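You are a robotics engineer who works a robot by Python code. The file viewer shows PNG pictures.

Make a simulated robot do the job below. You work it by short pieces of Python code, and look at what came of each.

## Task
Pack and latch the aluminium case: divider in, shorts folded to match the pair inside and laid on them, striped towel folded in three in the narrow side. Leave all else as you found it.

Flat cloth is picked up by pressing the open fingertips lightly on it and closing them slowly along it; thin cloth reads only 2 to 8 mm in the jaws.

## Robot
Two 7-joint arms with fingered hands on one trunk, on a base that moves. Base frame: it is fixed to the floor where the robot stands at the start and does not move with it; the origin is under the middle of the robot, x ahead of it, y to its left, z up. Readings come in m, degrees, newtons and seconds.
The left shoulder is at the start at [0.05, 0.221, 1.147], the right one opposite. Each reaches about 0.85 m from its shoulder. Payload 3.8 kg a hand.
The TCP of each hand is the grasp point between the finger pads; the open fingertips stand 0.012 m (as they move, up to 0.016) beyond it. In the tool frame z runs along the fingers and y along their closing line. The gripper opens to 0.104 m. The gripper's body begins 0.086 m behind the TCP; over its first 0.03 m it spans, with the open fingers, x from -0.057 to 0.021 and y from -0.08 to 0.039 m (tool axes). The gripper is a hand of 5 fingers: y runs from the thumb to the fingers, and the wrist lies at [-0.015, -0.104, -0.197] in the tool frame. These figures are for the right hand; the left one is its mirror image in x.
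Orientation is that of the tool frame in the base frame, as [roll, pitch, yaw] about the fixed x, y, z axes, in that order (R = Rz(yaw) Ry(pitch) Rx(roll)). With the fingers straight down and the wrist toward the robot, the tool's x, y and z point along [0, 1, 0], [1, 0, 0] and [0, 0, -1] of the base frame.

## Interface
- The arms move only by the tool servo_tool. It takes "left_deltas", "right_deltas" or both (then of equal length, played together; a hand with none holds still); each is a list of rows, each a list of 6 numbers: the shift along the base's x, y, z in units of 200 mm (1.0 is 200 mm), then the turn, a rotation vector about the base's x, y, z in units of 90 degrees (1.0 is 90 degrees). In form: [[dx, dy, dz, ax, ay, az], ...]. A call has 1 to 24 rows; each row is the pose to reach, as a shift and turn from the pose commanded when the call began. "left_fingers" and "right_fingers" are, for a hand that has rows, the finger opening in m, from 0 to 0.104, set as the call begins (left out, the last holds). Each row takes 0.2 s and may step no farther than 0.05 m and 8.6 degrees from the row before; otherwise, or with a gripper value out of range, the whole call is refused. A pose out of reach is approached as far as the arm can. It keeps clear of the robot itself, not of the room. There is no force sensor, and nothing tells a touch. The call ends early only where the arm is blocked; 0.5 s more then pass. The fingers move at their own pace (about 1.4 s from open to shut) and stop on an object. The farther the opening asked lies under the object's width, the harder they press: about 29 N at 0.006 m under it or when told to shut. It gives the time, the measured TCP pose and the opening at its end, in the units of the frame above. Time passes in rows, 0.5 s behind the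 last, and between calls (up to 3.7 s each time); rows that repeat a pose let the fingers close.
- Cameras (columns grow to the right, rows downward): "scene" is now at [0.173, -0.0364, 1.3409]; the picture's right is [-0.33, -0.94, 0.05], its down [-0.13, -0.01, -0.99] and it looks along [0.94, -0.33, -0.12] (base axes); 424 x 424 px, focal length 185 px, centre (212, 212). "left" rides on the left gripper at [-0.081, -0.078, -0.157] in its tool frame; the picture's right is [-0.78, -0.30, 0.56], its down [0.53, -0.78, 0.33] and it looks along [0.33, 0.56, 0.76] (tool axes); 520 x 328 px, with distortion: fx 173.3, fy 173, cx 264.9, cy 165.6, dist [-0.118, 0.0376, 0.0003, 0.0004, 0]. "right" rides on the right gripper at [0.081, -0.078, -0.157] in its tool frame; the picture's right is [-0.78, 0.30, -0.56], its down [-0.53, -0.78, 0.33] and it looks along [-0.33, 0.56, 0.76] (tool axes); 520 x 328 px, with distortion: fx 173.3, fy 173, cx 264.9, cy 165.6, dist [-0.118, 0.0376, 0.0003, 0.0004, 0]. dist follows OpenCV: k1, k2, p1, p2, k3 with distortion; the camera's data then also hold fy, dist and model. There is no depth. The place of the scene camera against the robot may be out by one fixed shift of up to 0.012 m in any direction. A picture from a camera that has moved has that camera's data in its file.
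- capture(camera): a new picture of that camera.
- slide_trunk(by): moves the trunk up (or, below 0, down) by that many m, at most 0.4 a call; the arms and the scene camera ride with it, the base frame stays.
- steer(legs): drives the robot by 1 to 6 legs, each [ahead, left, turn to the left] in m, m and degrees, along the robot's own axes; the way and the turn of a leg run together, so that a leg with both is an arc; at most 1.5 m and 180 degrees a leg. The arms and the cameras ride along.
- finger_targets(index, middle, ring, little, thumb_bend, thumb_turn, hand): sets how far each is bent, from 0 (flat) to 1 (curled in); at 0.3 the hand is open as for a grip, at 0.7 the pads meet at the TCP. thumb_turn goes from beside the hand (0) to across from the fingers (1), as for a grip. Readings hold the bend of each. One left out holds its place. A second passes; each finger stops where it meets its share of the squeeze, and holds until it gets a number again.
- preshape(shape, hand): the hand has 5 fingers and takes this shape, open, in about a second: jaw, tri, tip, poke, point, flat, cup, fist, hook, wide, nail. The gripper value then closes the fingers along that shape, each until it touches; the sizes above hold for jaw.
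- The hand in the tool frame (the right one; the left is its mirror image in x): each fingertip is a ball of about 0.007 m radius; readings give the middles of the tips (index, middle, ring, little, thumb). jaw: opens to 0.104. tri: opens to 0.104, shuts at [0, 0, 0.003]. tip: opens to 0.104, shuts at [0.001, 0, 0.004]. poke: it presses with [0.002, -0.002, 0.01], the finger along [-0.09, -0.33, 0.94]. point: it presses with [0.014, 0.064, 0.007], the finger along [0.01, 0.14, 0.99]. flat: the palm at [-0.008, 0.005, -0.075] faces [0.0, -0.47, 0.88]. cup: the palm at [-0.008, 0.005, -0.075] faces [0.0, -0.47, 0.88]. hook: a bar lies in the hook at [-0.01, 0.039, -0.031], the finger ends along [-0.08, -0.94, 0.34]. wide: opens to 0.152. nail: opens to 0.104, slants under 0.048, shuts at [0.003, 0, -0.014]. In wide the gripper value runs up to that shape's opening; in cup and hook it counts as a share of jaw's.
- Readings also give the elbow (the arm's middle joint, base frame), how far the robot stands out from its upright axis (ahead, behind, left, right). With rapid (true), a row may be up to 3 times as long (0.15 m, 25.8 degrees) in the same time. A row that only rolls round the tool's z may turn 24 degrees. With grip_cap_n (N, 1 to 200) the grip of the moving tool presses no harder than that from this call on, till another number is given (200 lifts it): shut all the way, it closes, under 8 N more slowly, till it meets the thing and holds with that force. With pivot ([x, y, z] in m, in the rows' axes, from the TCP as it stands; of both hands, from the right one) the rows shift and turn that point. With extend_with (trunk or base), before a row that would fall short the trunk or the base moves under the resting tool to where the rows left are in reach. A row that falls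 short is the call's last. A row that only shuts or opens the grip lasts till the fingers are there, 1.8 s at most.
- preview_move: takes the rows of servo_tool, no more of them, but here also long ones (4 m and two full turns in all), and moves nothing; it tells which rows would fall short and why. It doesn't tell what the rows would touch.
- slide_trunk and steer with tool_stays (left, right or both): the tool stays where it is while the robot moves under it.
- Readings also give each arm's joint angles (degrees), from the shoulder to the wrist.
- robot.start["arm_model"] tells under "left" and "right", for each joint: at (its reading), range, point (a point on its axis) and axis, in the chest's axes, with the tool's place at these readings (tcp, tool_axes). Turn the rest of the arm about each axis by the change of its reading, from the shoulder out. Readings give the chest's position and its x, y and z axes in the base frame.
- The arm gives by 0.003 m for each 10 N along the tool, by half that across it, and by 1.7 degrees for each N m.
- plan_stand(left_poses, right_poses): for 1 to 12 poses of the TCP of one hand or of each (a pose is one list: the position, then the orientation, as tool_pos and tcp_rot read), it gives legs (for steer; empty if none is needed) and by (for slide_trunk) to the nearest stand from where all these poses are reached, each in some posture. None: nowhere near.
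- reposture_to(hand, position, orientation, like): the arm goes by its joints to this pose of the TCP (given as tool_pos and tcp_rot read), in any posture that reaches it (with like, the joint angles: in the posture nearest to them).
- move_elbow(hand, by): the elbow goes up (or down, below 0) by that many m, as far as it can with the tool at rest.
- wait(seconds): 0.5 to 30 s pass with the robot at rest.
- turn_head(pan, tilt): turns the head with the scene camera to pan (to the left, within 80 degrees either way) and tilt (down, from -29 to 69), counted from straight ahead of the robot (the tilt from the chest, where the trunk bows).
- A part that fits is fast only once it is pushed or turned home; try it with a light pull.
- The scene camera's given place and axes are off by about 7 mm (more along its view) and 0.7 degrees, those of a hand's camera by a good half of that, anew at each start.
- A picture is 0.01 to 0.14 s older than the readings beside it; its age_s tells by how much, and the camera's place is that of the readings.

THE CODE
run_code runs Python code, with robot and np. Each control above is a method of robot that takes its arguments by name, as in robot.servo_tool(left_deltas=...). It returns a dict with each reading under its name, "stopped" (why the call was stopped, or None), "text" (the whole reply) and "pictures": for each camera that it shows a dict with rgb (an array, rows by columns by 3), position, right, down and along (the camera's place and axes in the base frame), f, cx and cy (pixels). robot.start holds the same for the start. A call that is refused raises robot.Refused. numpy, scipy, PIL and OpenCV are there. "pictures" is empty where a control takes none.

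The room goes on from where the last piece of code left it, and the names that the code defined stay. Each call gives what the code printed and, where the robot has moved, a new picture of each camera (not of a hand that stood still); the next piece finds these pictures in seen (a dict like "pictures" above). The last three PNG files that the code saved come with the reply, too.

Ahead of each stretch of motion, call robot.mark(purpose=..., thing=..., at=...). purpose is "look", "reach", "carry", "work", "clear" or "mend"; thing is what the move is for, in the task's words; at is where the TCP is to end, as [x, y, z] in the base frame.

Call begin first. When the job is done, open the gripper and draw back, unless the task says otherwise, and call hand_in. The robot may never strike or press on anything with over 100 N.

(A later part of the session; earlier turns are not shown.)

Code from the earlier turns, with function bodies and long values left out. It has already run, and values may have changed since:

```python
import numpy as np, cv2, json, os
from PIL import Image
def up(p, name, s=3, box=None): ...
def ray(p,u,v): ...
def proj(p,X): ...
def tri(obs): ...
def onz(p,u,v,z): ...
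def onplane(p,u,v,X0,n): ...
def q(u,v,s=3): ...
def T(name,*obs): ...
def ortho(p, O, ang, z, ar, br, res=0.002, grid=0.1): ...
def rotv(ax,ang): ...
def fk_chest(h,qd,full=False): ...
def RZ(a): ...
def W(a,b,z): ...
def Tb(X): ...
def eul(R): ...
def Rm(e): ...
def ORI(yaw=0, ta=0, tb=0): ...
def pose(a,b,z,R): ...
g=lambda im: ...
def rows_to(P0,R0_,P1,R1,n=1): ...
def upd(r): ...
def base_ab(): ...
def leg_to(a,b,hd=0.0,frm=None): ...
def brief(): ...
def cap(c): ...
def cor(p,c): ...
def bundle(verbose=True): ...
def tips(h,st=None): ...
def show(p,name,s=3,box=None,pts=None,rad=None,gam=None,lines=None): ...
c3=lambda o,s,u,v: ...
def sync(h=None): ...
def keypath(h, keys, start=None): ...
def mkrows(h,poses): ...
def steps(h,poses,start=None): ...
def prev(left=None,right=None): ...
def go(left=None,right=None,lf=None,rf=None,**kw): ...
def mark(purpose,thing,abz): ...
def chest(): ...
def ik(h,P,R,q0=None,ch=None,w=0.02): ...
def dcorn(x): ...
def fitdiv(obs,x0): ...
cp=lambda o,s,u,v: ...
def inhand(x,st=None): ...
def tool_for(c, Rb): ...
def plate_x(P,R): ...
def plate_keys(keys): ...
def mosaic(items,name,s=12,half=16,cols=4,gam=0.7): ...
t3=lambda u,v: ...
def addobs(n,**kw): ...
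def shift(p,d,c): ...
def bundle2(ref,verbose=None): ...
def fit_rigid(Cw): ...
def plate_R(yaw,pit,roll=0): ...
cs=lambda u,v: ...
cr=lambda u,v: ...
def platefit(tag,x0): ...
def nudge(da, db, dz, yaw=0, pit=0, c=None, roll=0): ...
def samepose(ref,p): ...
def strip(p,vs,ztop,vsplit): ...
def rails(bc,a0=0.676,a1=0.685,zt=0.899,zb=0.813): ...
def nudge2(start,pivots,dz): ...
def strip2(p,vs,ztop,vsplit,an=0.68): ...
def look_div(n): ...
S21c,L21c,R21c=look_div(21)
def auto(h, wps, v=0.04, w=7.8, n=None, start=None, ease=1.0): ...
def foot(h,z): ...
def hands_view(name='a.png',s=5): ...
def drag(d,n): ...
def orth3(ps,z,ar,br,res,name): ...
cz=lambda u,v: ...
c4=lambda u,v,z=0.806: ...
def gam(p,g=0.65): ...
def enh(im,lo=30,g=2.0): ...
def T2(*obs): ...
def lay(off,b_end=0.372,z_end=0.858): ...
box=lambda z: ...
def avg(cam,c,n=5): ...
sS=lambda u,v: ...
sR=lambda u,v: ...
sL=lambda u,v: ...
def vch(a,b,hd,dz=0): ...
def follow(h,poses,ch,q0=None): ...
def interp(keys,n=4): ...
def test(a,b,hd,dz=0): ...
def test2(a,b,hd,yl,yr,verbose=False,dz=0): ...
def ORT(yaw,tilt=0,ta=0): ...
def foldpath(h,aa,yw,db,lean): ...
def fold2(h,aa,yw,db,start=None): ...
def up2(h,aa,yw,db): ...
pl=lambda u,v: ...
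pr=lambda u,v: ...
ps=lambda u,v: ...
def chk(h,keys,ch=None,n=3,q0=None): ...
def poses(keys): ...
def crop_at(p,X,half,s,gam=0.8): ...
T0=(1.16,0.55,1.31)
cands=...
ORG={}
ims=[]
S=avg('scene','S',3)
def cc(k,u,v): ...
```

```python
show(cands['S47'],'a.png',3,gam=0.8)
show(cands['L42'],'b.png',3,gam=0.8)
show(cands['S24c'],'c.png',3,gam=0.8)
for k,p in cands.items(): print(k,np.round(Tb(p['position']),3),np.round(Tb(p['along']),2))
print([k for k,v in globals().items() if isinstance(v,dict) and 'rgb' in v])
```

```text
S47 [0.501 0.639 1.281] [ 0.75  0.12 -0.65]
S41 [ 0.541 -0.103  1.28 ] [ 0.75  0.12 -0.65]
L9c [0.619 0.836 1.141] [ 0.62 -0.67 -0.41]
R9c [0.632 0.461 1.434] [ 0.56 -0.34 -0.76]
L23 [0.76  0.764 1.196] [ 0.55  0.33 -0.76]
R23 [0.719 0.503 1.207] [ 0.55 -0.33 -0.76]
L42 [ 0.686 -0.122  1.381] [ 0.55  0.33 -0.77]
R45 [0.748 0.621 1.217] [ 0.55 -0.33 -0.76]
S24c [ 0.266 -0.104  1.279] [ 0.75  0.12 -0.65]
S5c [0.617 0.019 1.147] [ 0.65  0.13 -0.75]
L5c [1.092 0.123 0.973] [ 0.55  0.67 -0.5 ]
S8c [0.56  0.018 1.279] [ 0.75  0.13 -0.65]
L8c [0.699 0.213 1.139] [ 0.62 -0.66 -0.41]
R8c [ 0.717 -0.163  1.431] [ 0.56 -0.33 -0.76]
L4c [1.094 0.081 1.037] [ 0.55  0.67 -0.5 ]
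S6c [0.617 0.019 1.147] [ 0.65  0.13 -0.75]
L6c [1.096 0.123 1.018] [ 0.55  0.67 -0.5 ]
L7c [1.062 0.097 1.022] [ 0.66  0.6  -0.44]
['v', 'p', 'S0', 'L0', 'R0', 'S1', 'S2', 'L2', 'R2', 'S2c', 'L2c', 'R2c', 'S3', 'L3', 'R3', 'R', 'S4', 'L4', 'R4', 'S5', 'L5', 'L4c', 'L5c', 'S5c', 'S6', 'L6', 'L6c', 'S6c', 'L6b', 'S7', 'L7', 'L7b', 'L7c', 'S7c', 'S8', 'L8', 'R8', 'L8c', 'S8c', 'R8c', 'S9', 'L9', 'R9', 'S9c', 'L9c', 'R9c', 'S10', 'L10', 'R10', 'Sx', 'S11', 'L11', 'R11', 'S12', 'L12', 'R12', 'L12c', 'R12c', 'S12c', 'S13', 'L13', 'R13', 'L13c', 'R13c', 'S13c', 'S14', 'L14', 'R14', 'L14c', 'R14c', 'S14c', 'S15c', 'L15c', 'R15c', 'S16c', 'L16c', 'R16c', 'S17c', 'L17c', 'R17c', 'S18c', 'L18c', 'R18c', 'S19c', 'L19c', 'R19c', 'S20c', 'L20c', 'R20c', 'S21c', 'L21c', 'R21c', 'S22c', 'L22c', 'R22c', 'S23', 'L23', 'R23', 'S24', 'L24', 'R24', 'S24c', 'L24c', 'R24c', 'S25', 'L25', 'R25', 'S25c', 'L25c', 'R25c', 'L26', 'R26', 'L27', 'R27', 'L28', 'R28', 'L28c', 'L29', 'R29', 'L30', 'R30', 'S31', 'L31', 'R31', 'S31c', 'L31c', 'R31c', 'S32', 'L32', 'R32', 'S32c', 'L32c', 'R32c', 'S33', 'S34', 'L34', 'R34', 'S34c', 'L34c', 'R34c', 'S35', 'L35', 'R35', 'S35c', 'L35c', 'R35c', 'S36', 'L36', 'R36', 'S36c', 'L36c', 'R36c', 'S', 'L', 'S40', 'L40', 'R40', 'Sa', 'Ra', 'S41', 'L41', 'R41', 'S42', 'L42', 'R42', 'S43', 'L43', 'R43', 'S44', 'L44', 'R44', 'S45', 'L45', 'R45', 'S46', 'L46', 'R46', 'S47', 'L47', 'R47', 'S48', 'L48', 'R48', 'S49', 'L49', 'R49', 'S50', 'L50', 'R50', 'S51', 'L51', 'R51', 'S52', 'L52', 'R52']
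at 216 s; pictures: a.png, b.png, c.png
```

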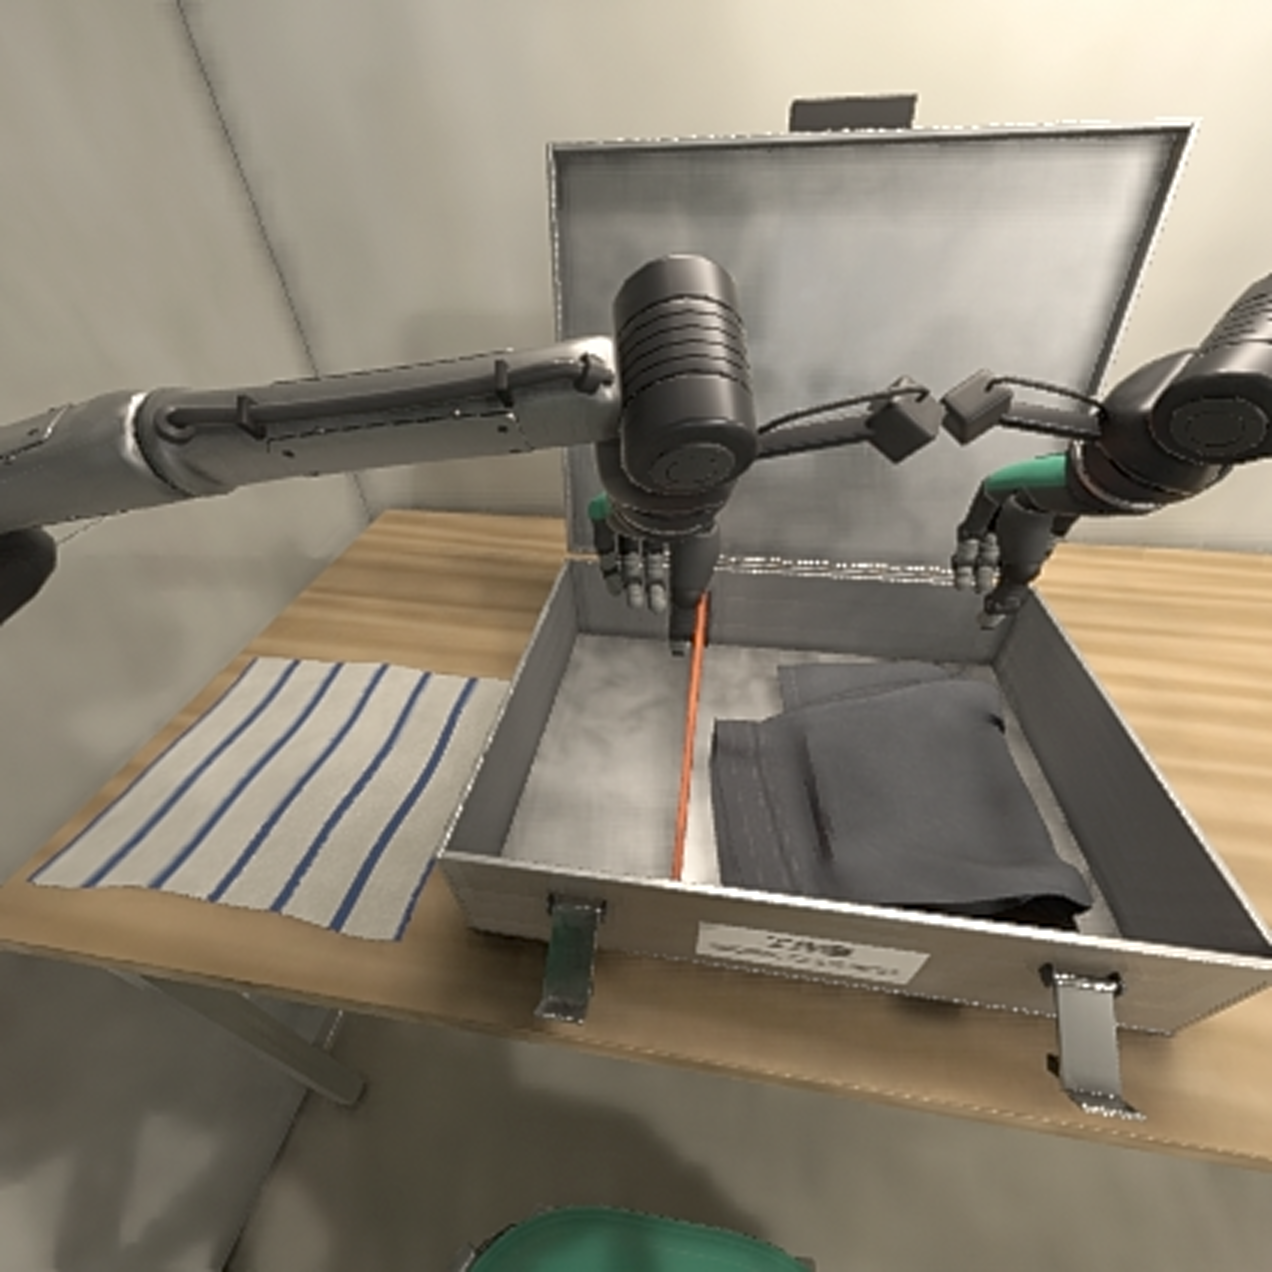

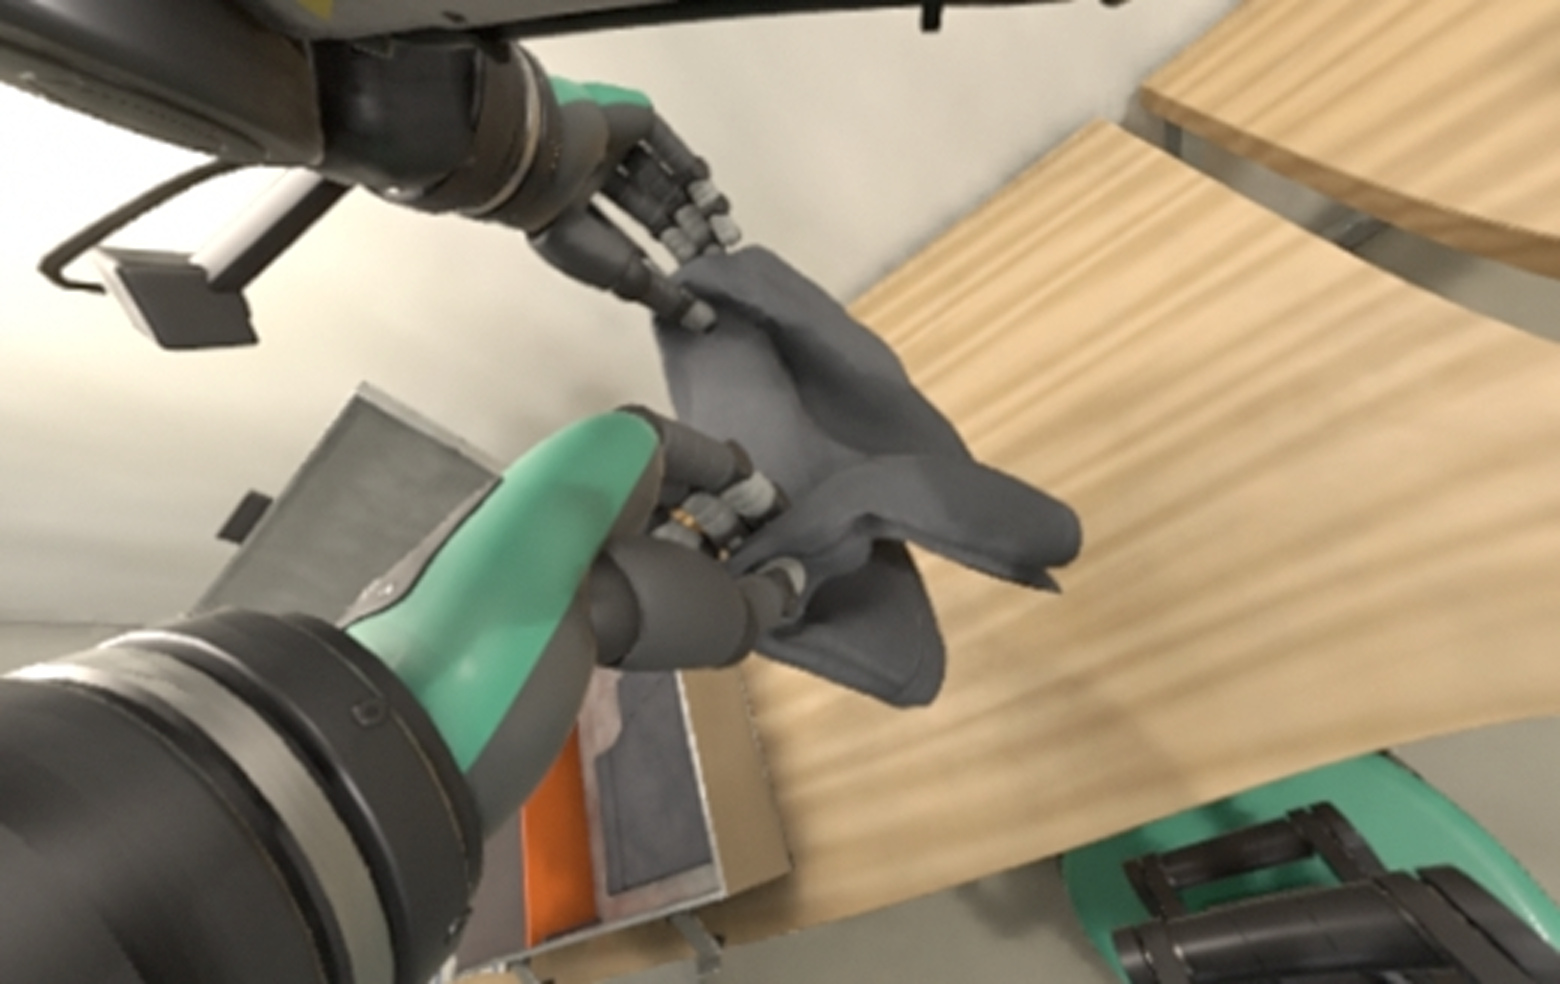

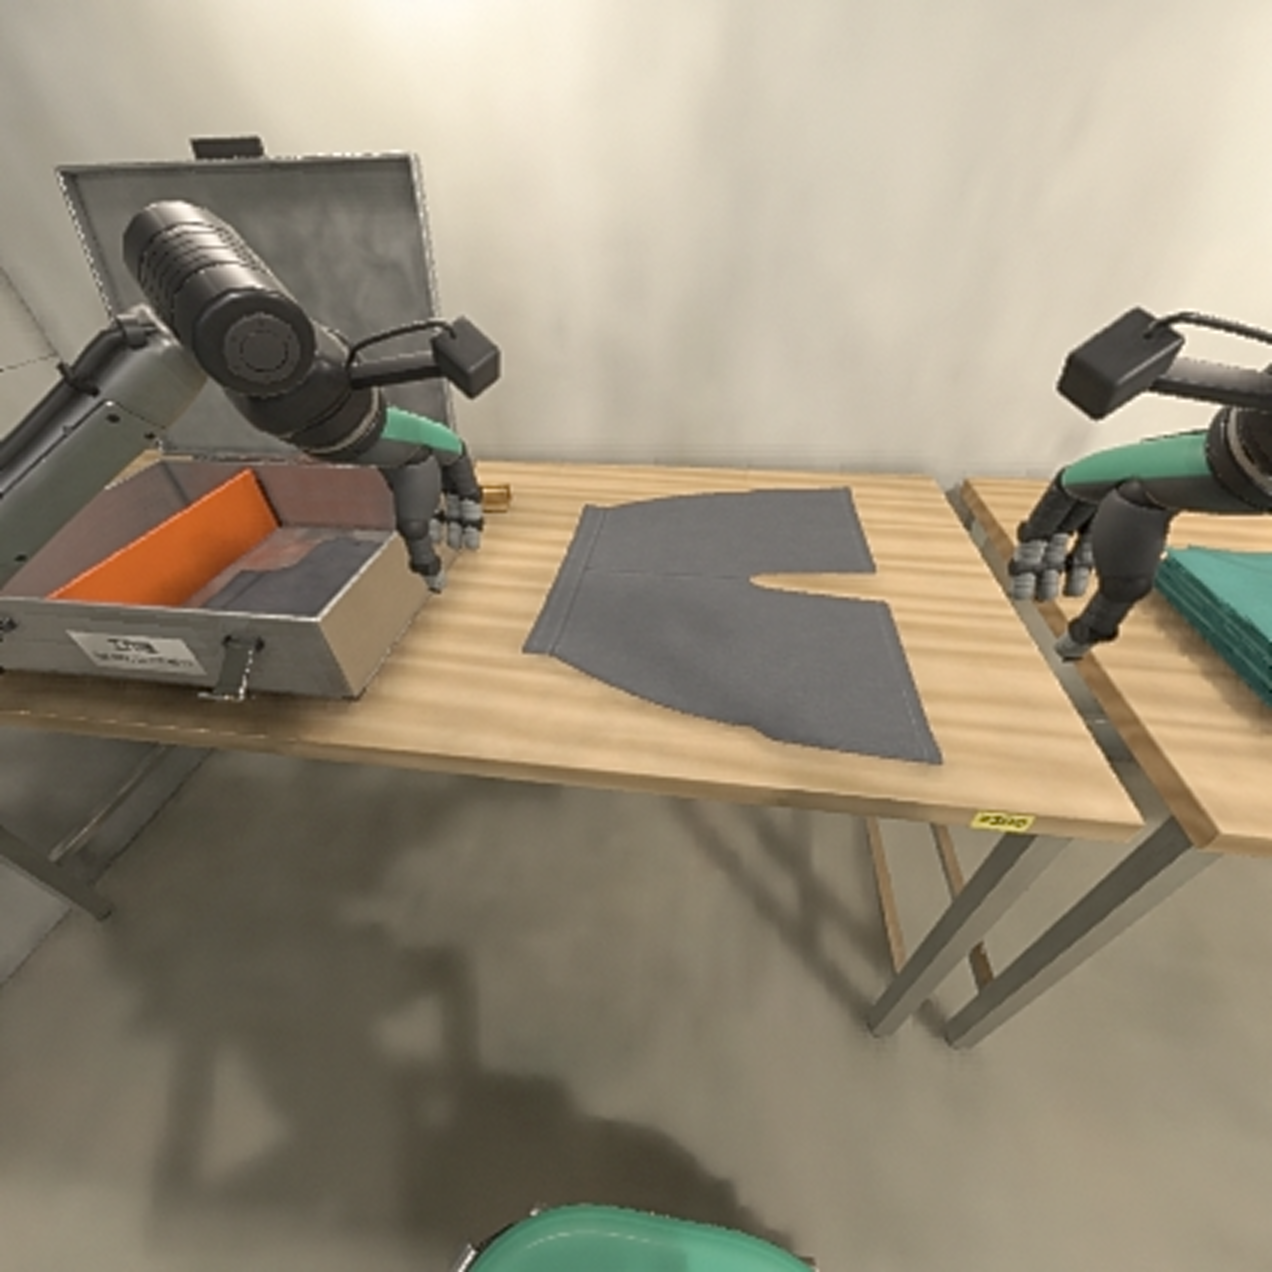

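```python
ims=[]
for k,X in [('L42',(1.15,0.30,1.29)),('S24c',(1.15,0.30,1.29)),('S8c',(1.15,0.30,1.29)),('S47',(1.15,0.30,1.29)),('S41',(1.15,0.30,1.29)),('L8c',(1.15,0.30,1.29))]:
    im,o=crop_at(cands[k],X,(25,25),10); ims.append(im); print(k,o)
Image.fromarray(np.vstack([np.hstack(ims[:3]),np.hstack(ims[3:])])).save('a.png')
ims=[]
for k,X in [('L4c',(1.05,0.30,0.93)),('L5c',(1.05,0.30,0.93)),('L6c',(1.05,0.30,0.93)),('L7c',(1.05,0.30,0.93)),('S8c',(1.05,0.30,0.93)),('S41',(1.05,0.30,0.93))]:
    im,o=crop_at(cands[k],X,(50,50),5); ims.append(im); print(k,o)
Image.fromarray(np.vstack([np.hstack(ims[:3]),np.hstack(ims[3:])])).save('b.png')
show(cands['L4c'],'c.png',3,gam=0.8)
```

```text
L42 (96, 104)
S24c (112, 27)
S8c (110, 25)
S47 (367, 17)
S41 (68, 27)
L8c (0, 278)
L4c (231, 228)
L5c (187, 228)
L6c (237, 228)
L7c (257, 228)
S8c (103, 140)
S41 (71, 136)
at 216 s; pictures: a.png, b.png, c.png
```

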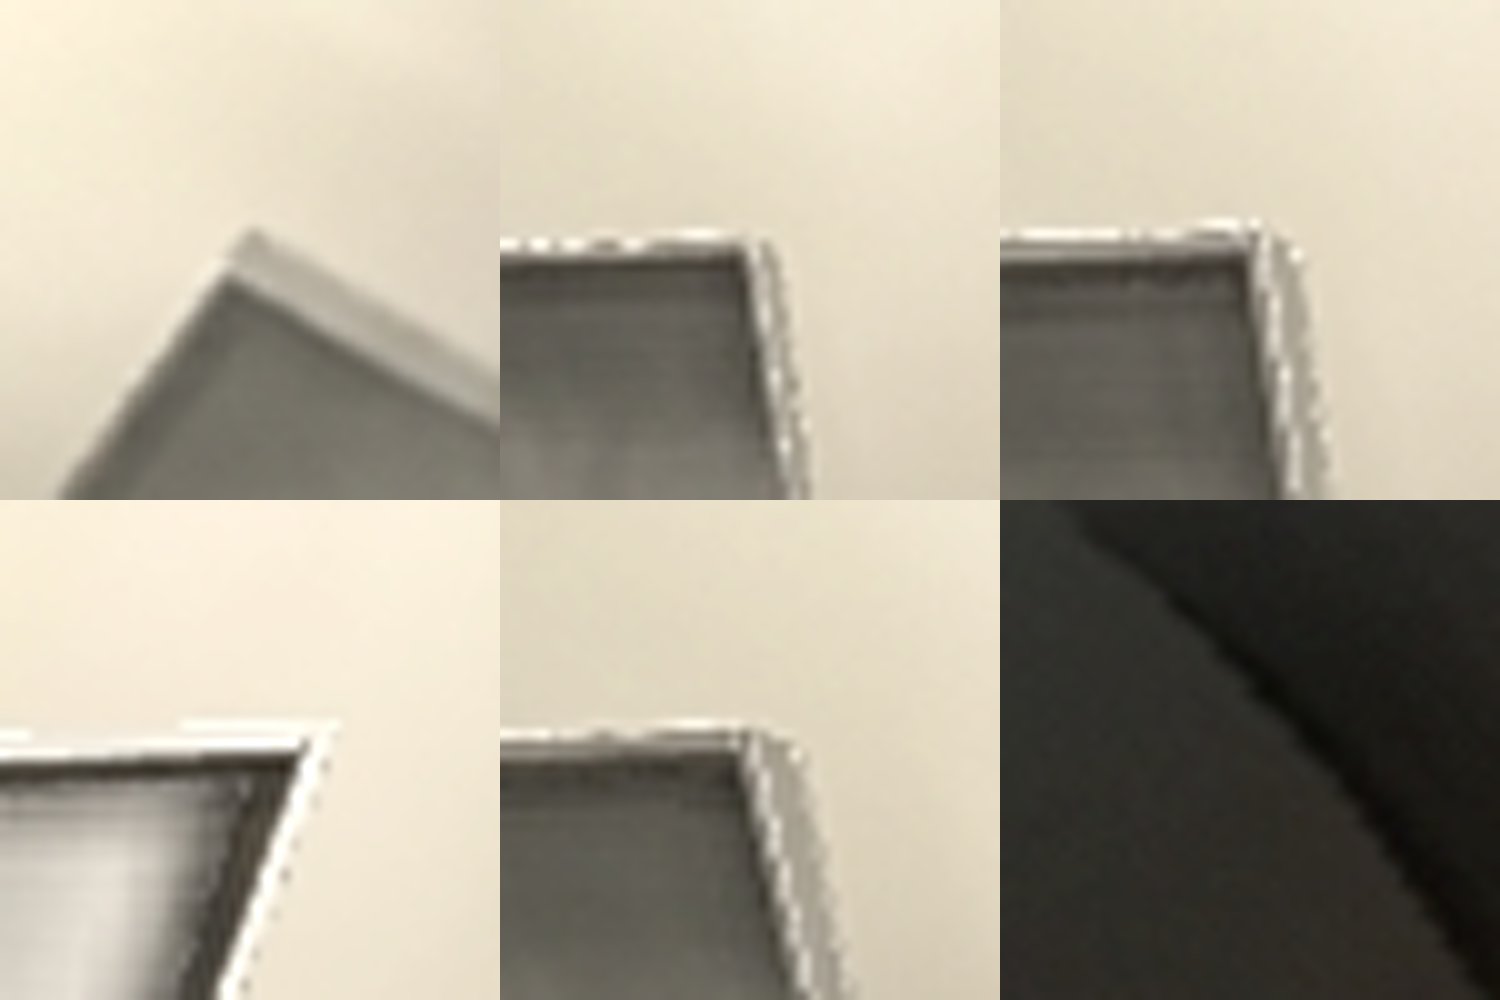

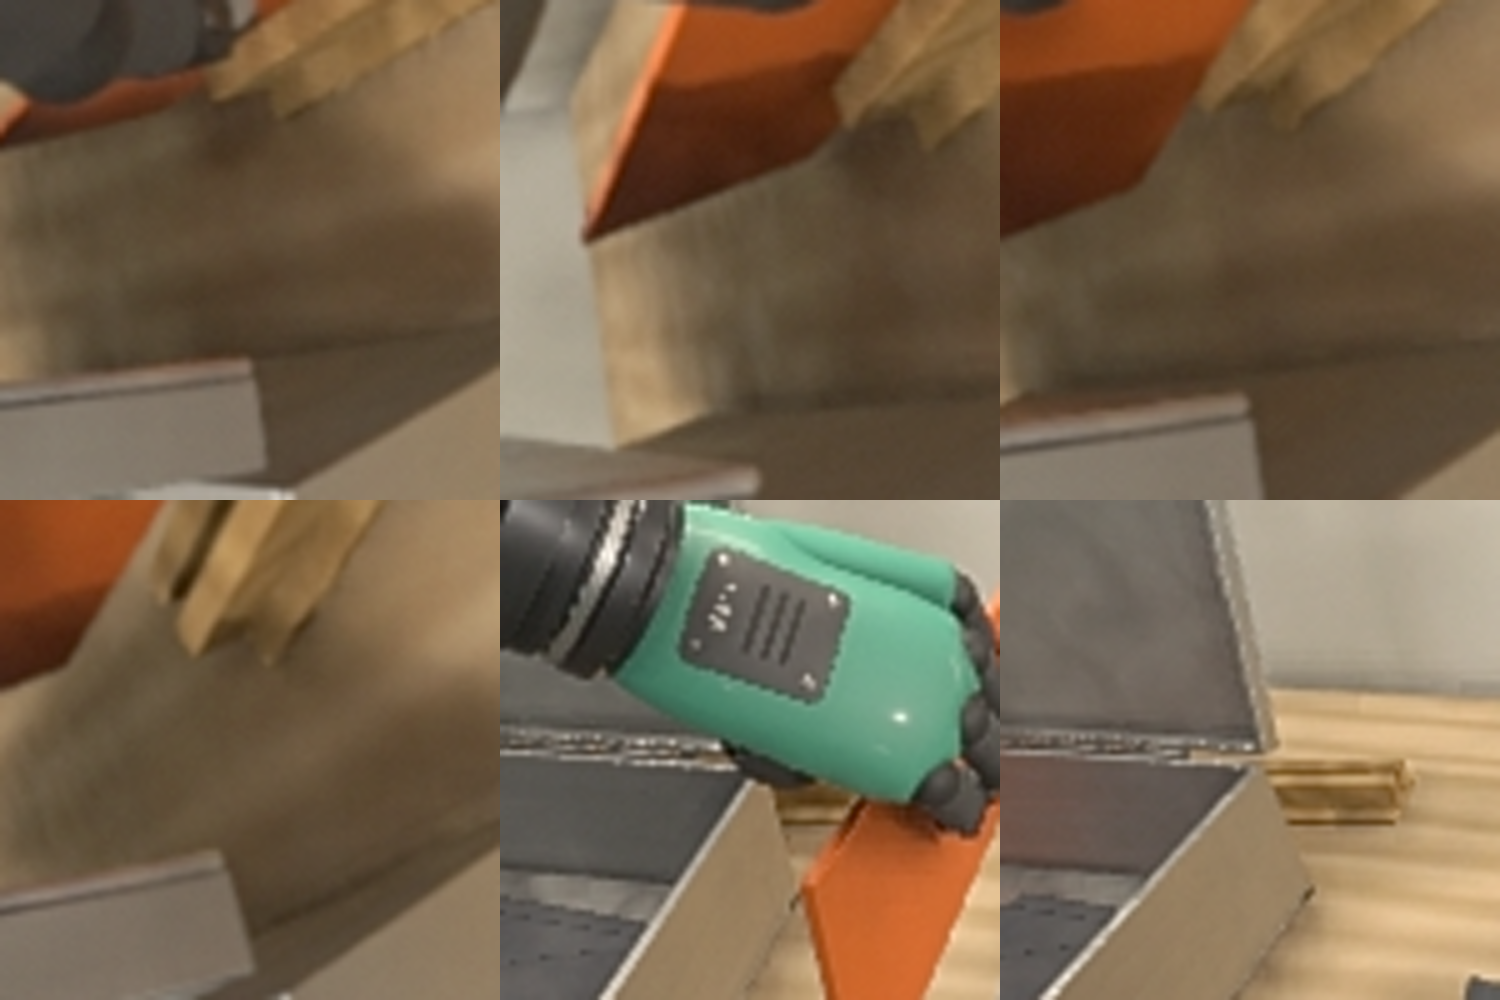

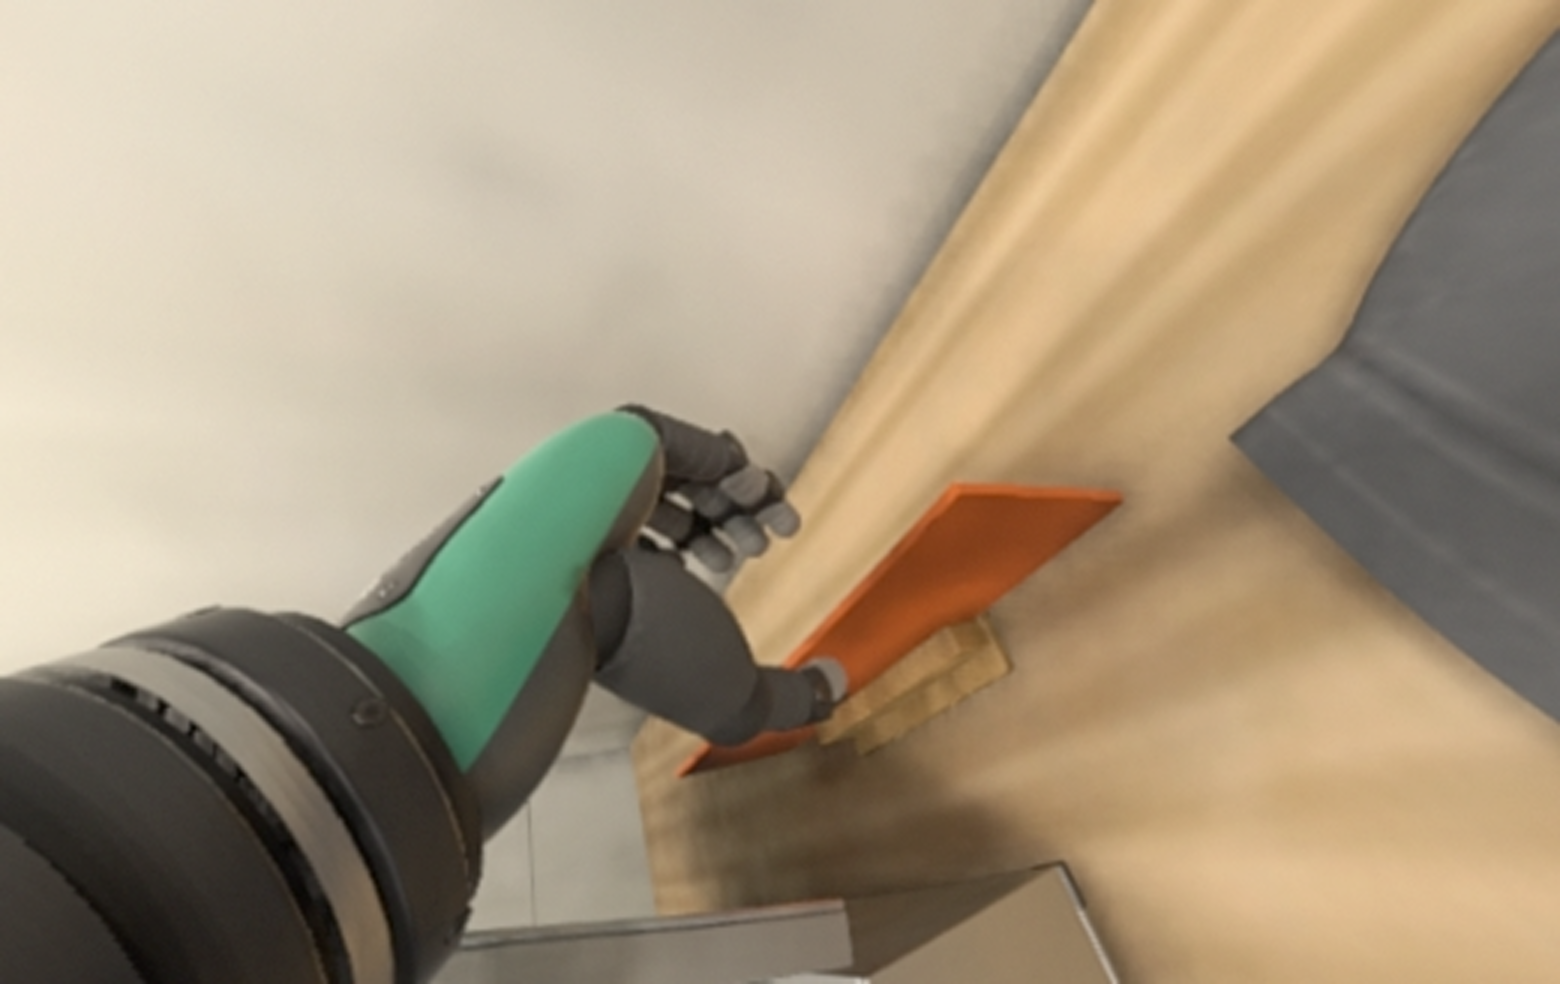

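```python
def c10(k,o,u,v): return (cands[k],)+cp(o,10,u,v)
print('rim corner top right',T2(c10('S24c',(112,27),755-500,235),c10('S8c',(110,25),1258-1000,228),c10('S47',(367,17),335,722-500),c10('S41',(68,27),748-500,728-500),c10('L42',(96,104),232,258)))
print('outer corner',T2(c10('S24c',(112,27),778-500,245),c10('S8c',(110,25),1300-1000,250),c10('S41',(68,27),805-500,745-500),c10('L42',(96,104),252,228)))
print('left corner',T2((cands['S47'],)+q(548,144),(cands['S24c'],)+q(55,166)))
def c5(k,o,u,v): return (cands[k],)+cp(o,5,u,v)
print('lid bottom outer',T2(c5('L4c',(231,228),250,358),c5('L5c',(187,228),757-500,467),c5('L6c',(237,228),1246-1000,393),c5('L7c',(257,228),218,850-500),c5('S41',(71,136),1281-1000,746-500)))
print('lid bottom rim',T2(c5('L4c',(231,228),267,470),c5('L7c',(257,228),254,972-500),c5('S41',(71,136),1262-1000,750-500)))
print('case corner',T2(c5('L4c',(231,228),295,492),c5('L7c',(257,228),290,994-500),c5('S41',(71,136),1256-1000,765-500),c5('S8c',(103,140),760-500,773-500)))
for k,o,uv in [('S47',ORG['S47'],(153,300)),('S47',ORG['S47'],(478,292))]:
    o_,d=ray(cands[k],*cp(o,8,*uv)); o_=Tb(o_); d=Tb(d); print(o_+d*(1.14-o_[0])/d[0])
ims=[]
for k in ['S47','S41','L42','S8c','S24c','L9c']:
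    im,o=crop_at(cands[k],(1.15,0.55,1.30),(35,22),8); ims.append(im); print(k,o)
Image.fromarray(np.vstack([np.hstack(ims[:3]),np.hstack(ims[3:])])).save('a.png')
```

```text
rim corner top right (array([1.138, 0.294, 1.296]), array([0.0005, 0.0009, 0.0006, 0.0004, 0.0004]))
outer corner (array([1.153, 0.291, 1.293]), array([0.0009, 0.0018, 0.0021, 0.0024]))
left corner (array([1.144, 0.811, 1.295]), array([0.0002, 0.0002]))
lid bottom outer (array([1.072, 0.293, 0.926]), array([0.0003, 0.0008, 0.0004, 0.0017, 0.003 ]))
lid bottom rim (array([1.052, 0.293, 0.931]), array([0.0011, 0.0005, 0.0007]))
case corner (array([1.045, 0.297, 0.923]), array([0.0004, 0.0023, 0.0009, 0.0035]))
[1.14   0.6022 1.2983]
[1.14   0.5051 1.2973]
S47 (248, 19)
S41 (0, 28)
L42 (49, 150)
S8c (12, 26)
S24c (41, 29)
L9c (104, 226)
at 216 s; pictures: a.png
```

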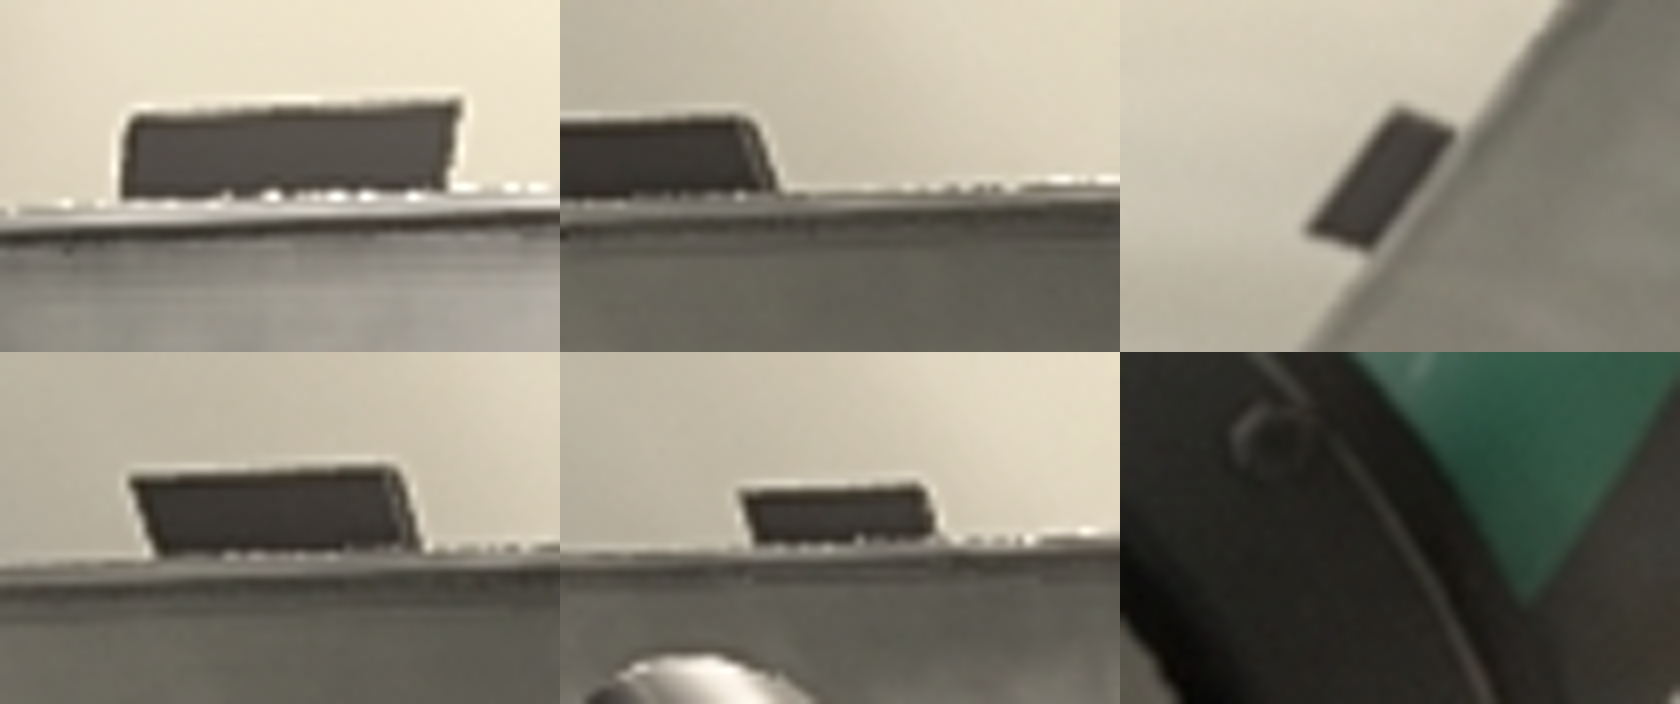

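```python
allp={k:v for k,v in globals().items() if isinstance(v,dict) and 'rgb' in v and len(k)>=2 and k[0] in 'SLR' and k[1].isdigit()}
def vis(p,X):
    d=W(*X)-p['position']; z=d@p['along']
    if z<0.03: return None
    uv=proj(p,W(*X))[0]; h_,w_=p['rgb'].shape[:2]
    if np.hypot(d@p['right'],d@p['down'])/z>2.2: return None
    if 15<uv[0]<w_-15 and 15<uv[1]<h_-15: return np.linalg.norm(d)
for nm,X in [('left',(0.64,0.715,0.87)),('right',(0.64,0.40,0.87))]:
    c=[(vis(p,X),k) for k,p in allp.items() if vis(p,X) and (k.endswith('c') or k+'c' not in allp)]
    c.sort(); 
    ims=[]
    for d,k in c[:20]:
        im,o=crop_at(allp[k],X,(40,40),4); im=im.copy(); cv2.putText(im,'%s %.2f'%(k,d),(3,18),0,0.6,(255,255,0),2); ims.append(im)
    Image.fromarray(np.vstack([np.hstack(ims[i:i+5]) for i in range(0,20,5)])).save(nm+'.png')
```

```text
at 216 s; pictures: left.png, right.png
```

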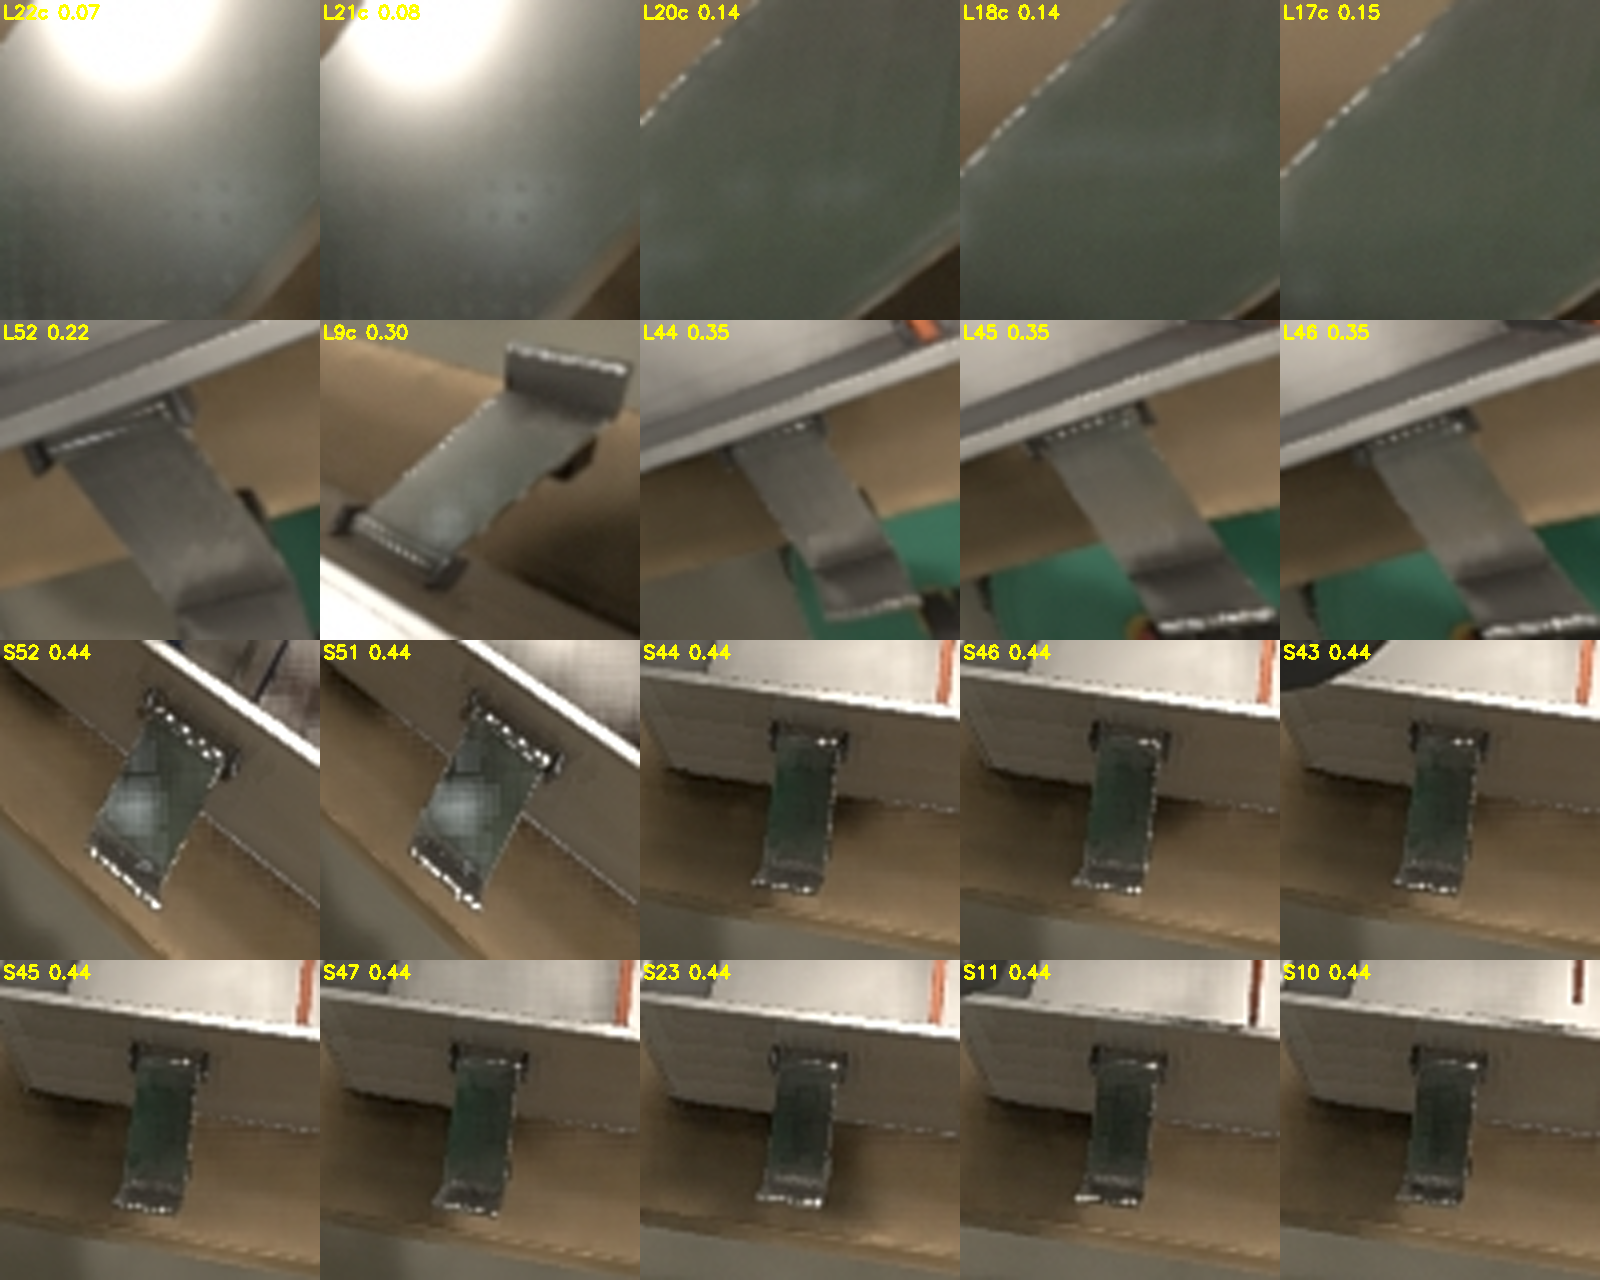

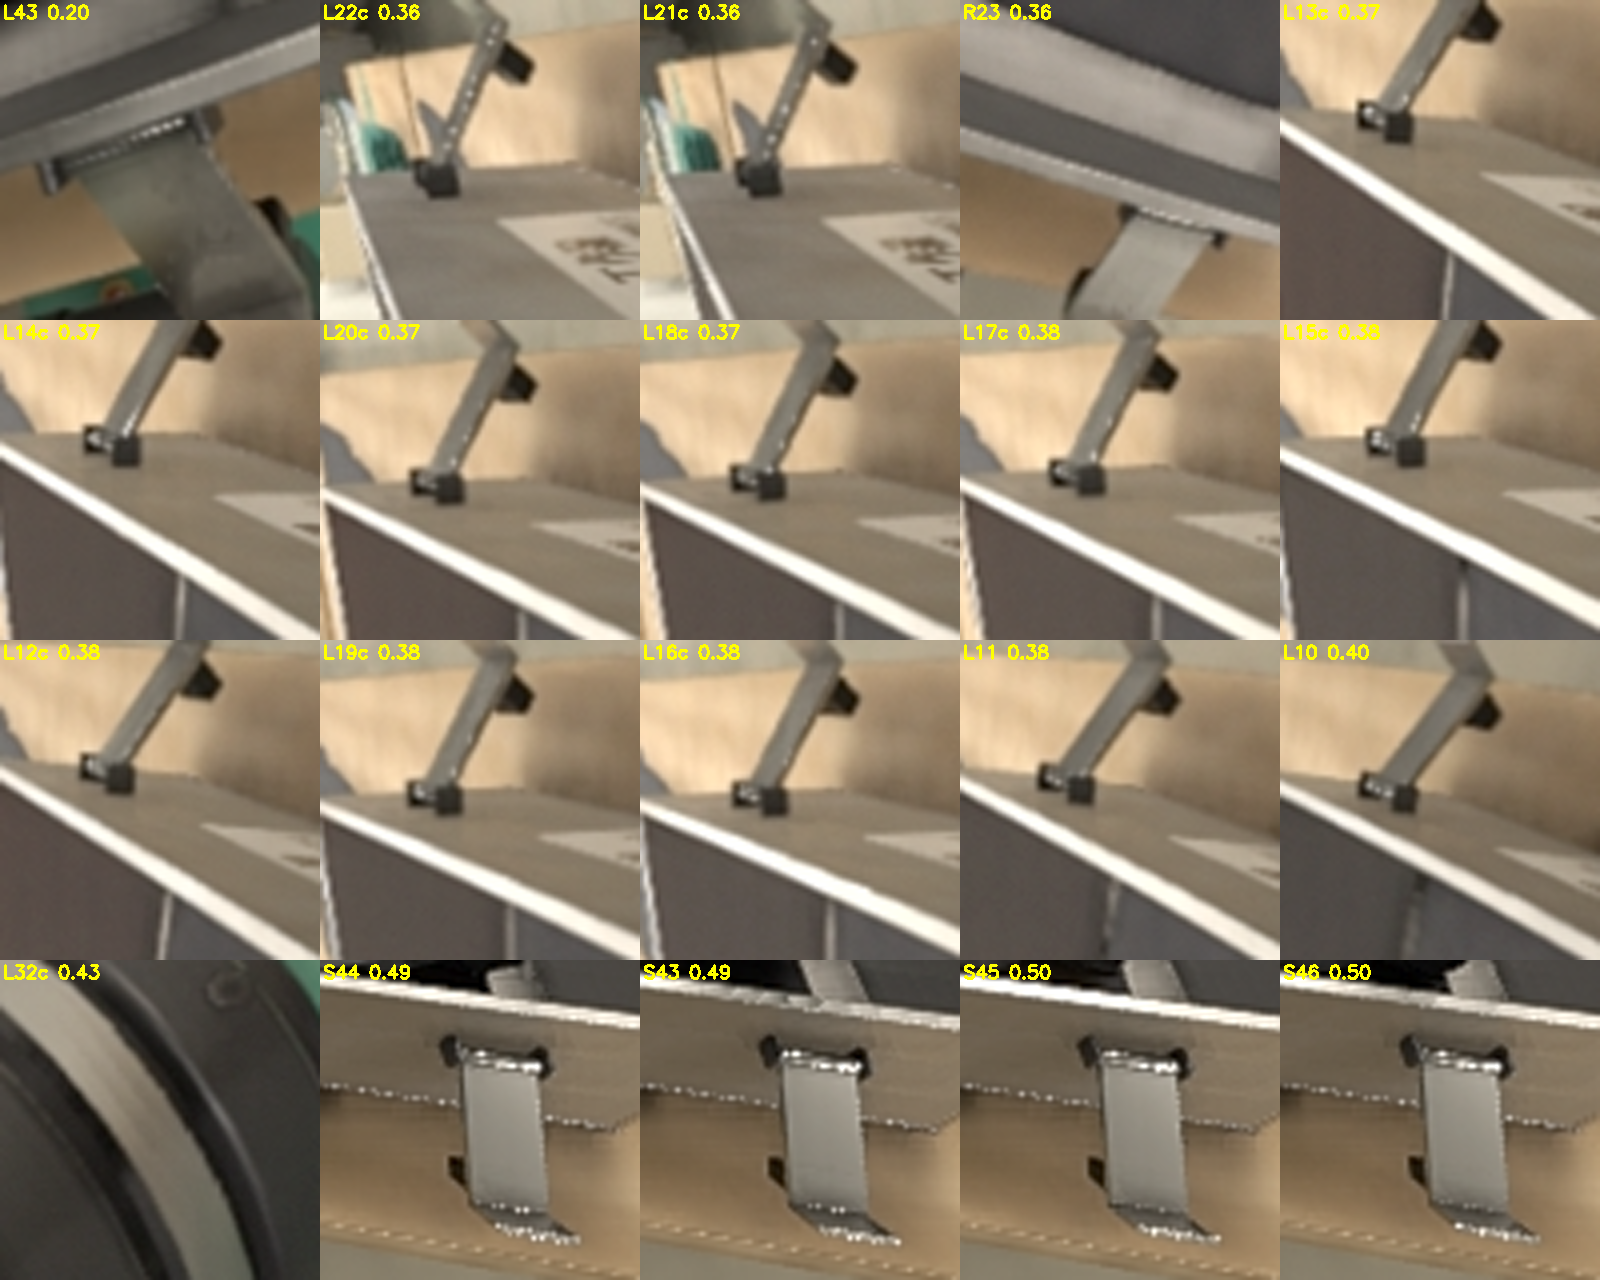

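```python
ims=[];OL={}
for k in ['L22c','L20c','L10','S47','L43','S24c']:
    im,o=crop_at(allp[k],(0.625,0.40,0.88),(40,40),7); im=im.copy(); cv2.putText(im,k,(3,18),0,0.6,(255,255,0),2); ims.append(im); OL[k]=o
Image.fromarray(np.vstack([np.hstack(ims[:3]),np.hstack(ims[3:])])).save('a.png')
print(OL)
show(allp['L20c'],'b.png',3,gam=0.8)
show(allp['L22c'],'c.png',3,gam=0.8)
```

```text
{'L22c': (153, 0), 'L20c': (193, 0), 'L10': (248, 0), 'S47': (323, 310), 'L43': (229, 248), 'S24c': (32, 183)}
at 216 s; pictures: a.png, b.png, c.png
```

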